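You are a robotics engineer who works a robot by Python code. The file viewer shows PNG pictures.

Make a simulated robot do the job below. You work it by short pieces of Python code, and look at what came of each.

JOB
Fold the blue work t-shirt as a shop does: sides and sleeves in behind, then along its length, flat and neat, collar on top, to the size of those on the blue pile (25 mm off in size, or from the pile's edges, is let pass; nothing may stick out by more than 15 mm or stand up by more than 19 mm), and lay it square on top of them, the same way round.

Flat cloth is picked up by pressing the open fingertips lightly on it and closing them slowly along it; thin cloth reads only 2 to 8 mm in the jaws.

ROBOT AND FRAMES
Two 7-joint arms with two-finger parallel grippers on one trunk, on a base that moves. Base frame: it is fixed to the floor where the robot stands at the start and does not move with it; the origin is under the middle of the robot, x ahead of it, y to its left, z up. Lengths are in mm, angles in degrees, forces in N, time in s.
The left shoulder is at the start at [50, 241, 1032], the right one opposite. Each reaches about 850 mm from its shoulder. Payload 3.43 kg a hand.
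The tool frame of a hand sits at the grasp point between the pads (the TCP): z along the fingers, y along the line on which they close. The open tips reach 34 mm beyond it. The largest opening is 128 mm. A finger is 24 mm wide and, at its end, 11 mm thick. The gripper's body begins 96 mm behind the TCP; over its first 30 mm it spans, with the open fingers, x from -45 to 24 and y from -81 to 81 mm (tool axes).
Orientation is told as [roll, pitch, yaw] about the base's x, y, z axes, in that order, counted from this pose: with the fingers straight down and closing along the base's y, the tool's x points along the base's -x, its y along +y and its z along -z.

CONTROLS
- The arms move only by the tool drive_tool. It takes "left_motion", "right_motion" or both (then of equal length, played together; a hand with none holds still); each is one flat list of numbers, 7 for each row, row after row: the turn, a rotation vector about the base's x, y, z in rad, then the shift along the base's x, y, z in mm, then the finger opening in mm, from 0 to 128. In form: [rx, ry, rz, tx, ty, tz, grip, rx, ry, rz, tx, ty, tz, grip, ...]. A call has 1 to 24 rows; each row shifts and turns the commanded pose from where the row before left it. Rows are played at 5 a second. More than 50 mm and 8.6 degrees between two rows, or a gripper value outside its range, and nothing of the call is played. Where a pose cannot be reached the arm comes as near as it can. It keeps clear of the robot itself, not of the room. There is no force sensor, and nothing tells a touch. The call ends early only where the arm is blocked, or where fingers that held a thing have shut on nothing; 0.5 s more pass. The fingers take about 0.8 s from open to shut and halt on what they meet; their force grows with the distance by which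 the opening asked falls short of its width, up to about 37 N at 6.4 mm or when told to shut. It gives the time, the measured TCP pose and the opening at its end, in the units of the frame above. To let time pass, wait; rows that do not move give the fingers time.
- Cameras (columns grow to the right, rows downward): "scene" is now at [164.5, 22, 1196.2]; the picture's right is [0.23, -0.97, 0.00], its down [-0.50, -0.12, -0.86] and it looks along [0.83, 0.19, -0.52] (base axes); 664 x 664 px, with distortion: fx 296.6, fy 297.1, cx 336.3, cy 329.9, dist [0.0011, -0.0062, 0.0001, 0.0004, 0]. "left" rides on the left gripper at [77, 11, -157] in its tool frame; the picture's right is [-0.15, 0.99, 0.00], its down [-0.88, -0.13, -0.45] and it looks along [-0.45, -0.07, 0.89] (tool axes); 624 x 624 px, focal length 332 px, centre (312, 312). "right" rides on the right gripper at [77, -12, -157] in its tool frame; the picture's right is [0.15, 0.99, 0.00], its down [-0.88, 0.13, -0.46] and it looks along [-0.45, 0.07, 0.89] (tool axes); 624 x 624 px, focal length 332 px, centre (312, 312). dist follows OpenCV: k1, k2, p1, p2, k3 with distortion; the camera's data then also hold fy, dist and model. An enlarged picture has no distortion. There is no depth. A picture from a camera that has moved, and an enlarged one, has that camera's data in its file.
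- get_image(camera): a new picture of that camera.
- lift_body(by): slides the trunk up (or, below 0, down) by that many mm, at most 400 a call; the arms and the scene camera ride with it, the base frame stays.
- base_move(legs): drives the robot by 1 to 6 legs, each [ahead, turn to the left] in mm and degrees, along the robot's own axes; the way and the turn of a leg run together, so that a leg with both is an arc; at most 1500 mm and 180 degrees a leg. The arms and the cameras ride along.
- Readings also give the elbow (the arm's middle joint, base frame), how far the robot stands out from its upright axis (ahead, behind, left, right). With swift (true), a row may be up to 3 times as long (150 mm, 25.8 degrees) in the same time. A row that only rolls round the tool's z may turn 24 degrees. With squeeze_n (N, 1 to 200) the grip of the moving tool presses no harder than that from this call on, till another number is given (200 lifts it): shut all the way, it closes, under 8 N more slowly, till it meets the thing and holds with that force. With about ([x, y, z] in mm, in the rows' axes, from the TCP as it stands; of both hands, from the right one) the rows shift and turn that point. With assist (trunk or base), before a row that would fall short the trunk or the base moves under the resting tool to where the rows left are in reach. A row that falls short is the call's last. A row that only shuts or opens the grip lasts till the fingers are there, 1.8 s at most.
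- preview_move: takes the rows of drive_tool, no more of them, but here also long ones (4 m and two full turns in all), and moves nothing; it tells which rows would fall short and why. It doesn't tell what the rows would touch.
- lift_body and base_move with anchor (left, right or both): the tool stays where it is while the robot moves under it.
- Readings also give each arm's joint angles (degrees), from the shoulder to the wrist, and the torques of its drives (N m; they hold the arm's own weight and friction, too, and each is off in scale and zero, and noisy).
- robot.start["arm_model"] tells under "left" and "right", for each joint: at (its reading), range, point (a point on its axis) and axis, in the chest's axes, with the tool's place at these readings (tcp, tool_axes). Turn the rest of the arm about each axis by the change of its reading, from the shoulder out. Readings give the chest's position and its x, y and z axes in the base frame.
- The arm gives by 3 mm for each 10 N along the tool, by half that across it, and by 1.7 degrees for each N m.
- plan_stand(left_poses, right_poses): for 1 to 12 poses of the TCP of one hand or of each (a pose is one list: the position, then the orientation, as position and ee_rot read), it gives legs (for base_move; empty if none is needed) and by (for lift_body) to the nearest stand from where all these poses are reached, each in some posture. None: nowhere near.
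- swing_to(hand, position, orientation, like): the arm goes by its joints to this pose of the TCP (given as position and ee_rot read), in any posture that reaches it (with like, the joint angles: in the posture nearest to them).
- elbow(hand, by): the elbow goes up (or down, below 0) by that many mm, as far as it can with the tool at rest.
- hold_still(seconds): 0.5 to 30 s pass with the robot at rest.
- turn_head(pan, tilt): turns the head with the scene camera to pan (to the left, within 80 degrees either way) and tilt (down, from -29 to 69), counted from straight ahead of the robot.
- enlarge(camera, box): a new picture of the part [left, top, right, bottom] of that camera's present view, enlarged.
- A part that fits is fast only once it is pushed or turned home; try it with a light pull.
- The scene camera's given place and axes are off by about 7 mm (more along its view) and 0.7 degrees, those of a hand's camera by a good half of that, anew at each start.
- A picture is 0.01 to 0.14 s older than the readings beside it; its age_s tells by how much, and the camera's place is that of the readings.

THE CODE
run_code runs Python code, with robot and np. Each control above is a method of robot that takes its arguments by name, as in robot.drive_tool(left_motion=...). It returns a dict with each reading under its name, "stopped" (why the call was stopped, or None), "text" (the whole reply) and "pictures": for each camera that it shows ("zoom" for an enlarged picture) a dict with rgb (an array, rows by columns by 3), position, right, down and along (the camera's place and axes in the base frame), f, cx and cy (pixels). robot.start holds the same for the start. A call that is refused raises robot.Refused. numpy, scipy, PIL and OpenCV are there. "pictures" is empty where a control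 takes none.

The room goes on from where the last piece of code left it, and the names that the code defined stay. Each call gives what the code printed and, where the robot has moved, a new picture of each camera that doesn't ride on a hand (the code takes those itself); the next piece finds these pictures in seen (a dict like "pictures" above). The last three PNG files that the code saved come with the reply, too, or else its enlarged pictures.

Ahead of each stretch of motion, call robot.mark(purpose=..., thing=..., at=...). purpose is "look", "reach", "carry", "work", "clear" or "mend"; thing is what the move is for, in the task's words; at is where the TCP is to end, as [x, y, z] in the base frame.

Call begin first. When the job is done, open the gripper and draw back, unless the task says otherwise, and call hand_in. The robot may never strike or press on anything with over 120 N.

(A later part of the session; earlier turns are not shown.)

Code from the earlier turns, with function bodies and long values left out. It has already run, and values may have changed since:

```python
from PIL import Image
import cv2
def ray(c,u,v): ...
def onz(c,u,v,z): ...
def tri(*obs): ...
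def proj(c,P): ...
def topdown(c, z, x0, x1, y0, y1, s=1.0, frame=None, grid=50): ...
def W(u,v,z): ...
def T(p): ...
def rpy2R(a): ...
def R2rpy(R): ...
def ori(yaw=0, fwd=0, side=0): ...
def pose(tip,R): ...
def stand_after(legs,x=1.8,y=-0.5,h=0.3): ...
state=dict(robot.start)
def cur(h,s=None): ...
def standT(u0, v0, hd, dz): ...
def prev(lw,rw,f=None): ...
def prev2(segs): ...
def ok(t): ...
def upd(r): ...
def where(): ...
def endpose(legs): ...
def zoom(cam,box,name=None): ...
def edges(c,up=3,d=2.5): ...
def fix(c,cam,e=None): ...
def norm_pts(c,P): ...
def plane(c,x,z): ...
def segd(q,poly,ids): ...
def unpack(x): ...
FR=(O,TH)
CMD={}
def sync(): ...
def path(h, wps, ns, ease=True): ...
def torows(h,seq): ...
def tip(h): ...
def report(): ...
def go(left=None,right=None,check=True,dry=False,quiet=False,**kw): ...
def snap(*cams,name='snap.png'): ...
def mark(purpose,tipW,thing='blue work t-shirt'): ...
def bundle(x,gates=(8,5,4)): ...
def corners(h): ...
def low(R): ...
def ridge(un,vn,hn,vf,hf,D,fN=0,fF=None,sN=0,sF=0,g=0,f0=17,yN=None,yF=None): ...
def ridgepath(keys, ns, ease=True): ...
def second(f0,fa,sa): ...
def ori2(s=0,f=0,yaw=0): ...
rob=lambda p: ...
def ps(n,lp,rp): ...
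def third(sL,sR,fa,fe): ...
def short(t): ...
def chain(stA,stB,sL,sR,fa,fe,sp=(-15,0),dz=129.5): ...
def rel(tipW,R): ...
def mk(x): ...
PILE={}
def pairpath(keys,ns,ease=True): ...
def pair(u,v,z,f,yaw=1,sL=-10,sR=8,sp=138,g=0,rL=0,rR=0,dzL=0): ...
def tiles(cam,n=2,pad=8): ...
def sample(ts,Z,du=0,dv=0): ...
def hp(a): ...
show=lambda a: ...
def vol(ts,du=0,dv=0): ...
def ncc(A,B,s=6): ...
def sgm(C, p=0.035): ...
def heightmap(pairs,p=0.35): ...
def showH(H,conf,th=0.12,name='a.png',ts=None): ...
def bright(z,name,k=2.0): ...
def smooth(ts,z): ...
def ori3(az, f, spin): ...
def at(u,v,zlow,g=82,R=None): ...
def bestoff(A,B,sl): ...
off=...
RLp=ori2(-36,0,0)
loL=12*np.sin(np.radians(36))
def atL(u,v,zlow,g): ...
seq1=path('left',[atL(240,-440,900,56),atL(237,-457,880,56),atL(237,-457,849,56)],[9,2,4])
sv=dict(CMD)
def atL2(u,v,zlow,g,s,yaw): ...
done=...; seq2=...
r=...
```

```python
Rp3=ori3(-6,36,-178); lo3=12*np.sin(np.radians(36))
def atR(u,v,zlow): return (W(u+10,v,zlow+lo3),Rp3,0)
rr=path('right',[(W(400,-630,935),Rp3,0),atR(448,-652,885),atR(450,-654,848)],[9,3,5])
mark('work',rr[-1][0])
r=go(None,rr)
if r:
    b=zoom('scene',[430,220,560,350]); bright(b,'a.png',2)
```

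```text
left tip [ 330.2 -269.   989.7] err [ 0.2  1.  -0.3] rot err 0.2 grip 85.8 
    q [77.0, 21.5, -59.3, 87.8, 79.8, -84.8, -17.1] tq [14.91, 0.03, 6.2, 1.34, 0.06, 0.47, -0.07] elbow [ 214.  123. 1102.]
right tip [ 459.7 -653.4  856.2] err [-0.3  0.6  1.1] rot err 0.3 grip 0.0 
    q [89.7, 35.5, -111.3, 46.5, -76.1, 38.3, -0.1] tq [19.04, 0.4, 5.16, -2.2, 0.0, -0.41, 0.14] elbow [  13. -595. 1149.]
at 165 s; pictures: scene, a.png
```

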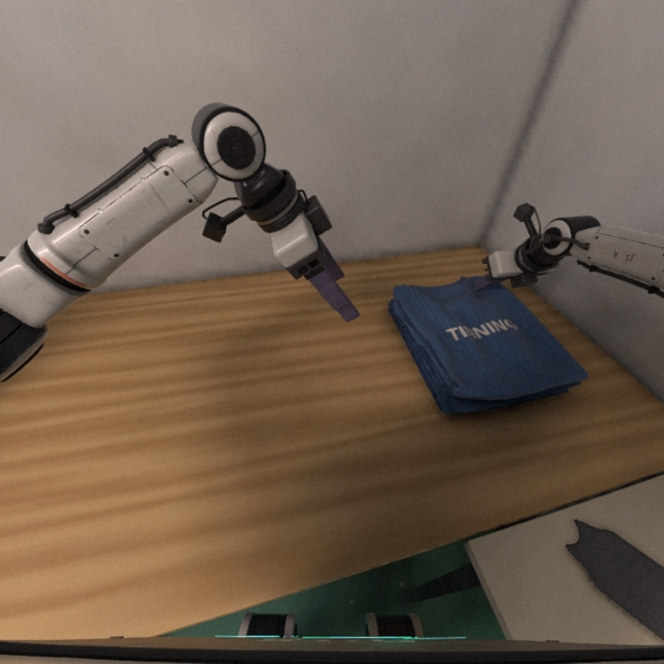

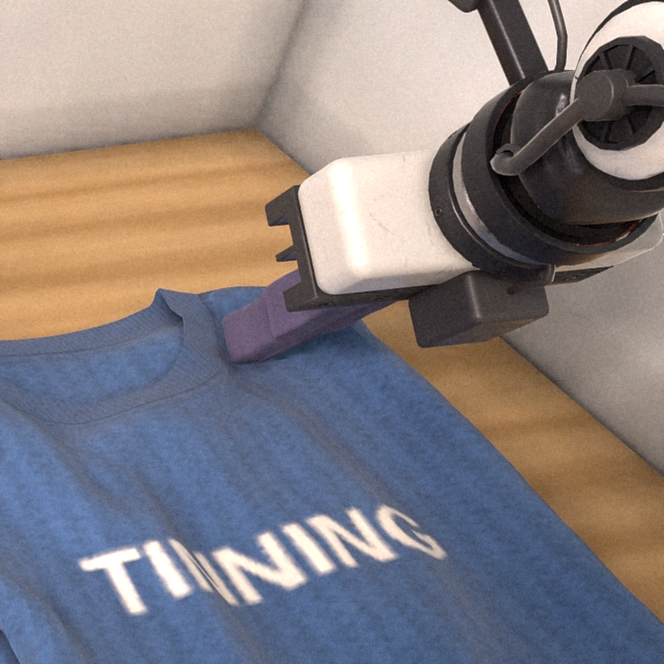

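```python
rr=[atR(450,-654+d,848) for d in (2,4.5,7,9.5,11,11)]
mark('work',rr[-1][0]); r=go(None,rr,quiet=True); print(T(tip('right')))
rr=path('right',[atR(448,-643,885),(W(330,-610,975),Rp3,12),(W(135,-570,1020),ori3(-3,40,-178),20)],[3,5,7])
mark('clear',rr[-1][0]); r=go(None,rr)
b=zoom('scene',[380,220,600,440]); bright(b,'c.png',2); Sd=b
TS4,TR4=tiles('scene'),tiles('right',3); VS,VR=vol(TS4),vol(TR4)
off=bestoff(VS,VR,(slice(80,330),slice(70,270))); print(off)
H,conf=heightmap([(VS,np.roll(VR,off,(1,2)),1.5)],p=0.45); showH(H,conf,th=0.2)
zt=zoom('right',[130,0,490,360]); td=topdown(dict(fix(zt,'right'),rgb=np.clip(zt['rgb']*1.8,0,255).astype(np.uint8)),855,140,540,-740,-400,2.2,FR)
Image.fromarray(td).save('b.png'); print('camera',T(fix(zt,'right')['position']))
```

```text
[ 459.66 -643.53  855.74]
left tip [ 330.4 -269.   989.3] err [ 0.4  1.  -0.7] rot err 0.3 grip 85.8 
    q [77.0, 21.5, -59.3, 87.8, 79.8, -84.8, -17.1] tq [15.68, -0.4, 6.09, 1.63, 0.15, 0.37, -0.02] elbow [ 214.  123. 1102.]
right tip [ 134.7 -569.7 1020. ] err [-0.3  0.3  0. ] rot err 0.3 grip 20.0 
    q [137.6, 101.7, -116.1, 137.4, -99.3, 74.9, 26.0] tq [5.0, -4.64, 6.74, -1.52, -0.18, -0.47, 0.14] elbow [-299. -665. 1119.]
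[[0.47 0.47 0.47 0.47 0.47 0.47 0.47]
 [0.47 0.47 0.47 0.47 0.47 0.47 0.47]
 [0.47 0.47 0.47 0.47 0.47 0.47 0.47]
 [0.47 0.47 0.47 0.48 0.48 0.48 0.48]
 [0.49 0.49 0.5  0.5  0.51 0.51 0.52]
 [0.53 0.54 0.55 0.56 0.56 0.57 0.57]
 [0.58 0.58 0.58 0.58 0.58 0.57 0.56]]
(3, 0)
pct 5,25,50,75,95,99,max [846. 856. 860. 865. 869. 879. 890.]
camera [  68.3  -553.2  1221.53]
at 170 s; pictures: scene, c.png, a.png, b.png
```

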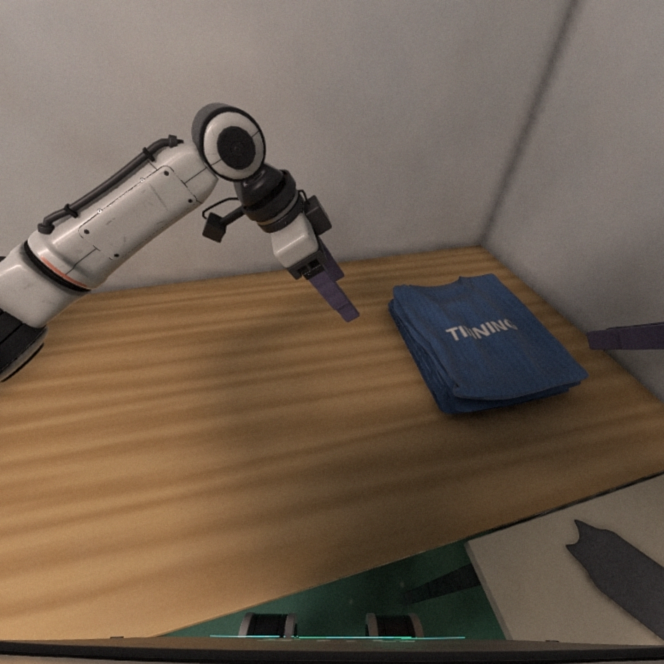

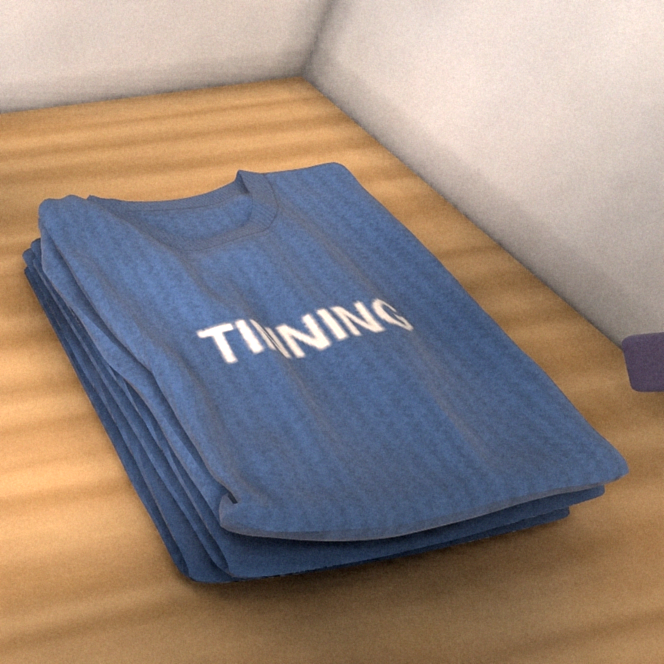

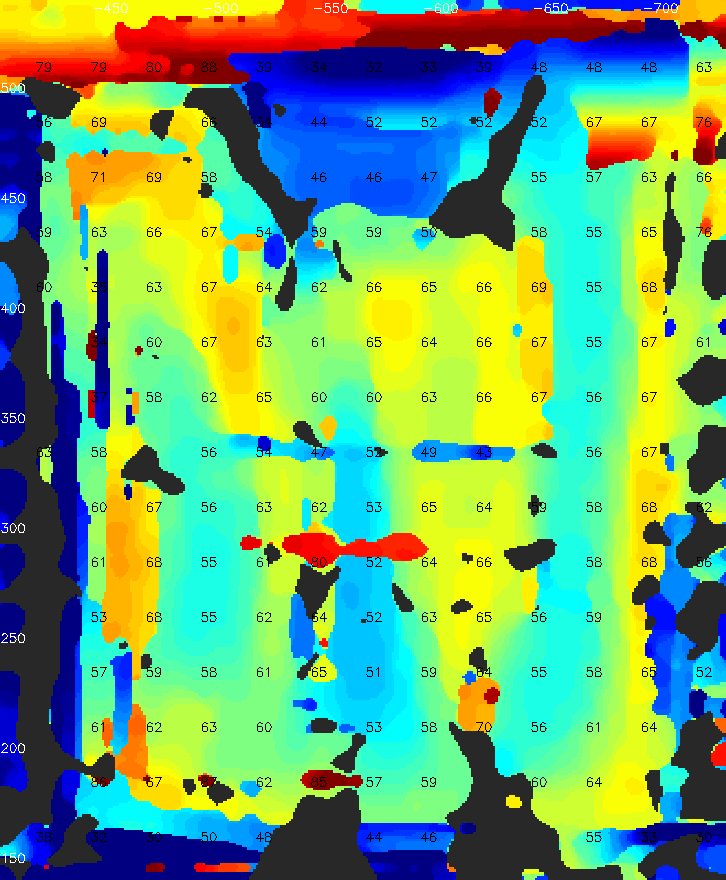

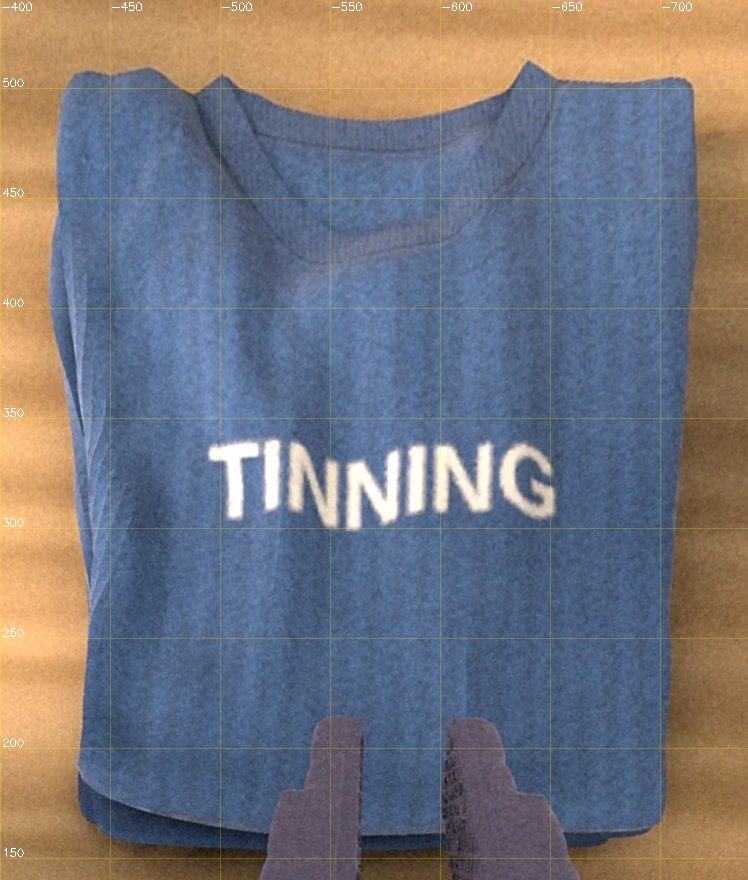

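```python
zr=fix(zt,'right'); sd=fix(Sd,'scene')
def viaplane(u,v): a=proj(zr,W(u,v,855))[0]; return (zr,a[0],a[1])
for n,(uv,px) in dict(farR=((504,-711),(337,163)),farL=((506,-433),(43,201)),farL2=((509,-467),(75,196)),colR=((512,-640),(241,170)),colL=((506,-501),(90,196)),nearR=((168,-702),(628,472)),nearL=((191,-436),(219,517))).items():
    p,e=tri(viaplane(*uv),(sd,*px)); print(n,T(p).round(),e)
print('pile',{k:v.round().tolist() for k,v in PILE.items()})
a=zoom('left',[130,130,500,500]); bright(a,'a.png',1.8)
print(state['text'])
```

```text
farR [ 484. -704.  870.] [1.4, 1.4]
farL [ 487. -438.  869.] [1.3, 1.3]
farL2 [ 494. -470.  865.] [1.9, 1.9]
colR [ 520. -642.  847.] [1.1, 1.1]
colL [ 521. -499.  841.] [1.5, 1.5]
nearR [ 167. -703.  853.] [1.9, 1.9]
nearL [ 191. -436.  855.] [0.4, 0.4]
pile {'tNL': [166.0, -437.0, 831.0], 'tFL': [473.0, -428.0, 836.0], 'colL': [515.0, -492.0, 820.0], 'colR': [518.0, -640.0, 820.0], 'tFR': [483.0, -699.0, 834.0], 'bNL': [179.0, -424.0, 808.0], 'tNR': [164.0, -694.0, 840.0], 'bNR': [166.0, -688.0, 813.0]}
time_s: 170.1
left_position: [838.1, -86.9, 1018.7]
left_ee_rot: [5.5, -29.7, -76.8]
left_gripper_width: 85.8
left_joint angles: [77.0, 21.5, -59.3, 87.8, 79.8, -84.8, -17.1]
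left_joint torques: [15.68, -0.4, 6.09, 1.63, 0.15, 0.37, -0.02]
left_elbow: [625.0, 242.0, 1102.0]
right_position: [718.6, -450.4, 1046.0]
right_ee_rot: [1.9, 40.1, -164.1]
right_gripper_width: 20.0
right_joint angles: [137.6, 101.7, -116.1, 137.4, -99.3, 74.9, 26.0]
right_joint torques: [5.0, -4.64, 6.74, -1.52, -0.18, -0.47, 0.14]
right_elbow: [349.0, -657.0, 1119.0]
right joints allow a turn about the tool's z of: [140.0, -190.0]
trunk travel left (down, up): [-329.0, 72.0]
robot x, y, heading: [300.1, -105.9, 2.5]
stands out: [600.0, 280.0, 410.0, 610.0]
chest position: [300.2, -110.5, 1157.9]
chest axes: [[0.9991, 0.042, -0.0001], [-0.042, 0.9991, 0.0], [0.0001, 0.0, 1.0]]
head pan, tilt: [0.0, 44.9]
at 170 s; pictures: a.png
```

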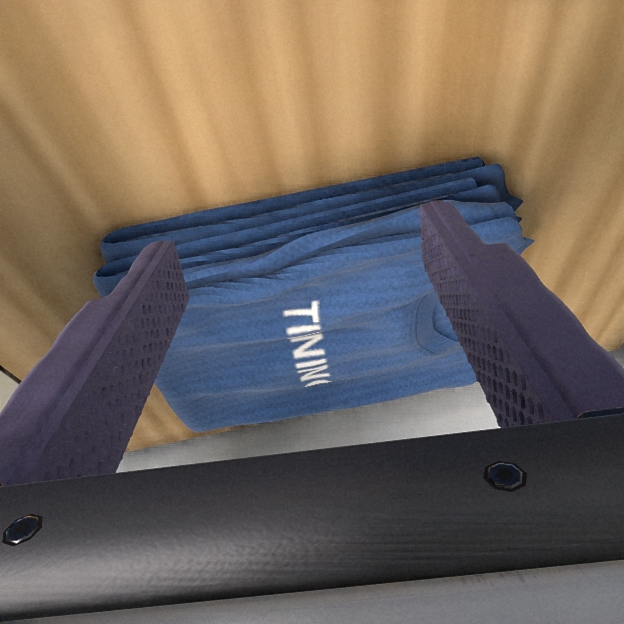

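```python
l=path('left',[(W(240,-120,1050),ori2(-12,5,0),128)],[8]); rr=path('right',[(W(90,-540,1070),ori3(-3,26,-178),128)],[8])
mark('clear',rr[-1][0])
r=go(l,rr)
b=zoom('scene',[380,220,600,440]); bright(b,'c.png',2)
d=np.abs(cv2.GaussianBlur(b['rgb'].astype(float),(0,0),2)-cv2.GaussianBlur(Sd['rgb'].astype(float),(0,0),2))[160:600,:600].mean(); print('change',d)
```

```text
left tip [ 240.6 -119.3 1050.6] err [0.6 0.7 0.6] rot err 0.1 grip 128.0 
    q [95.6, 38.5, -66.6, 110.6, 99.7, -101.1, -2.4] tq [11.78, -0.48, 5.77, -1.42, 0.08, 0.03, -0.06] elbow [ 196.  211. 1190.]
right tip [  89.4 -540.3 1070.1] err [-0.6 -0.3  0.1] rot err 0.1 grip 128.0 
    q [143.1, 88.3, -106.6, 132.2, -78.8, 94.2, 33.0] tq [6.12, -4.33, 6.13, -3.39, -0.33, -0.38, 0.11] elbow [-255. -678. 1177.]
change 1.4237819766161188
at 172 s; pictures: scene, c.png
```

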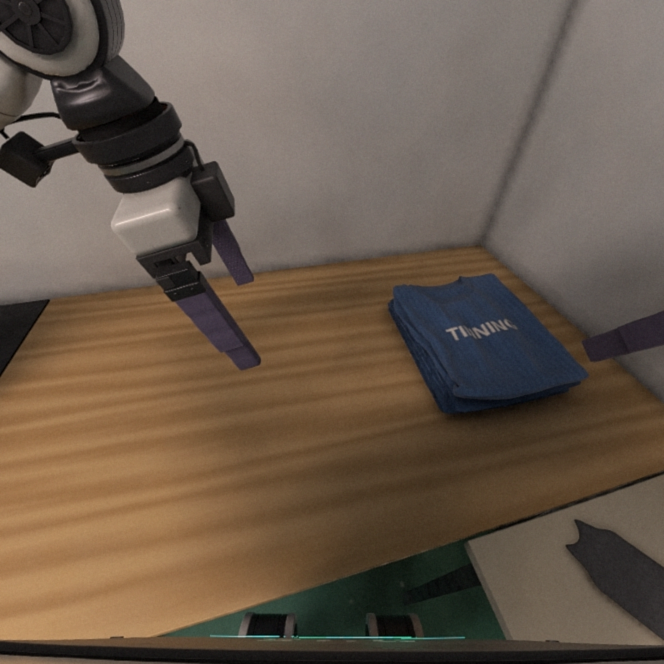

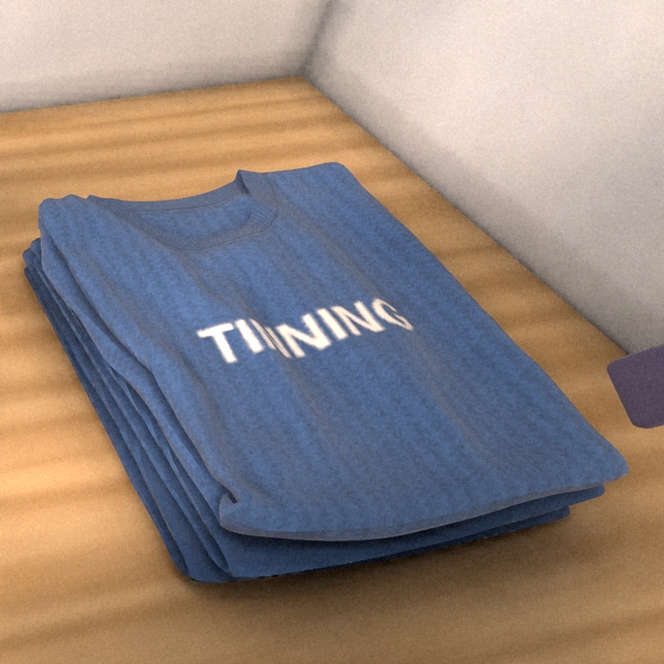

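Request:
hand_in()

```text
Handed in.
```

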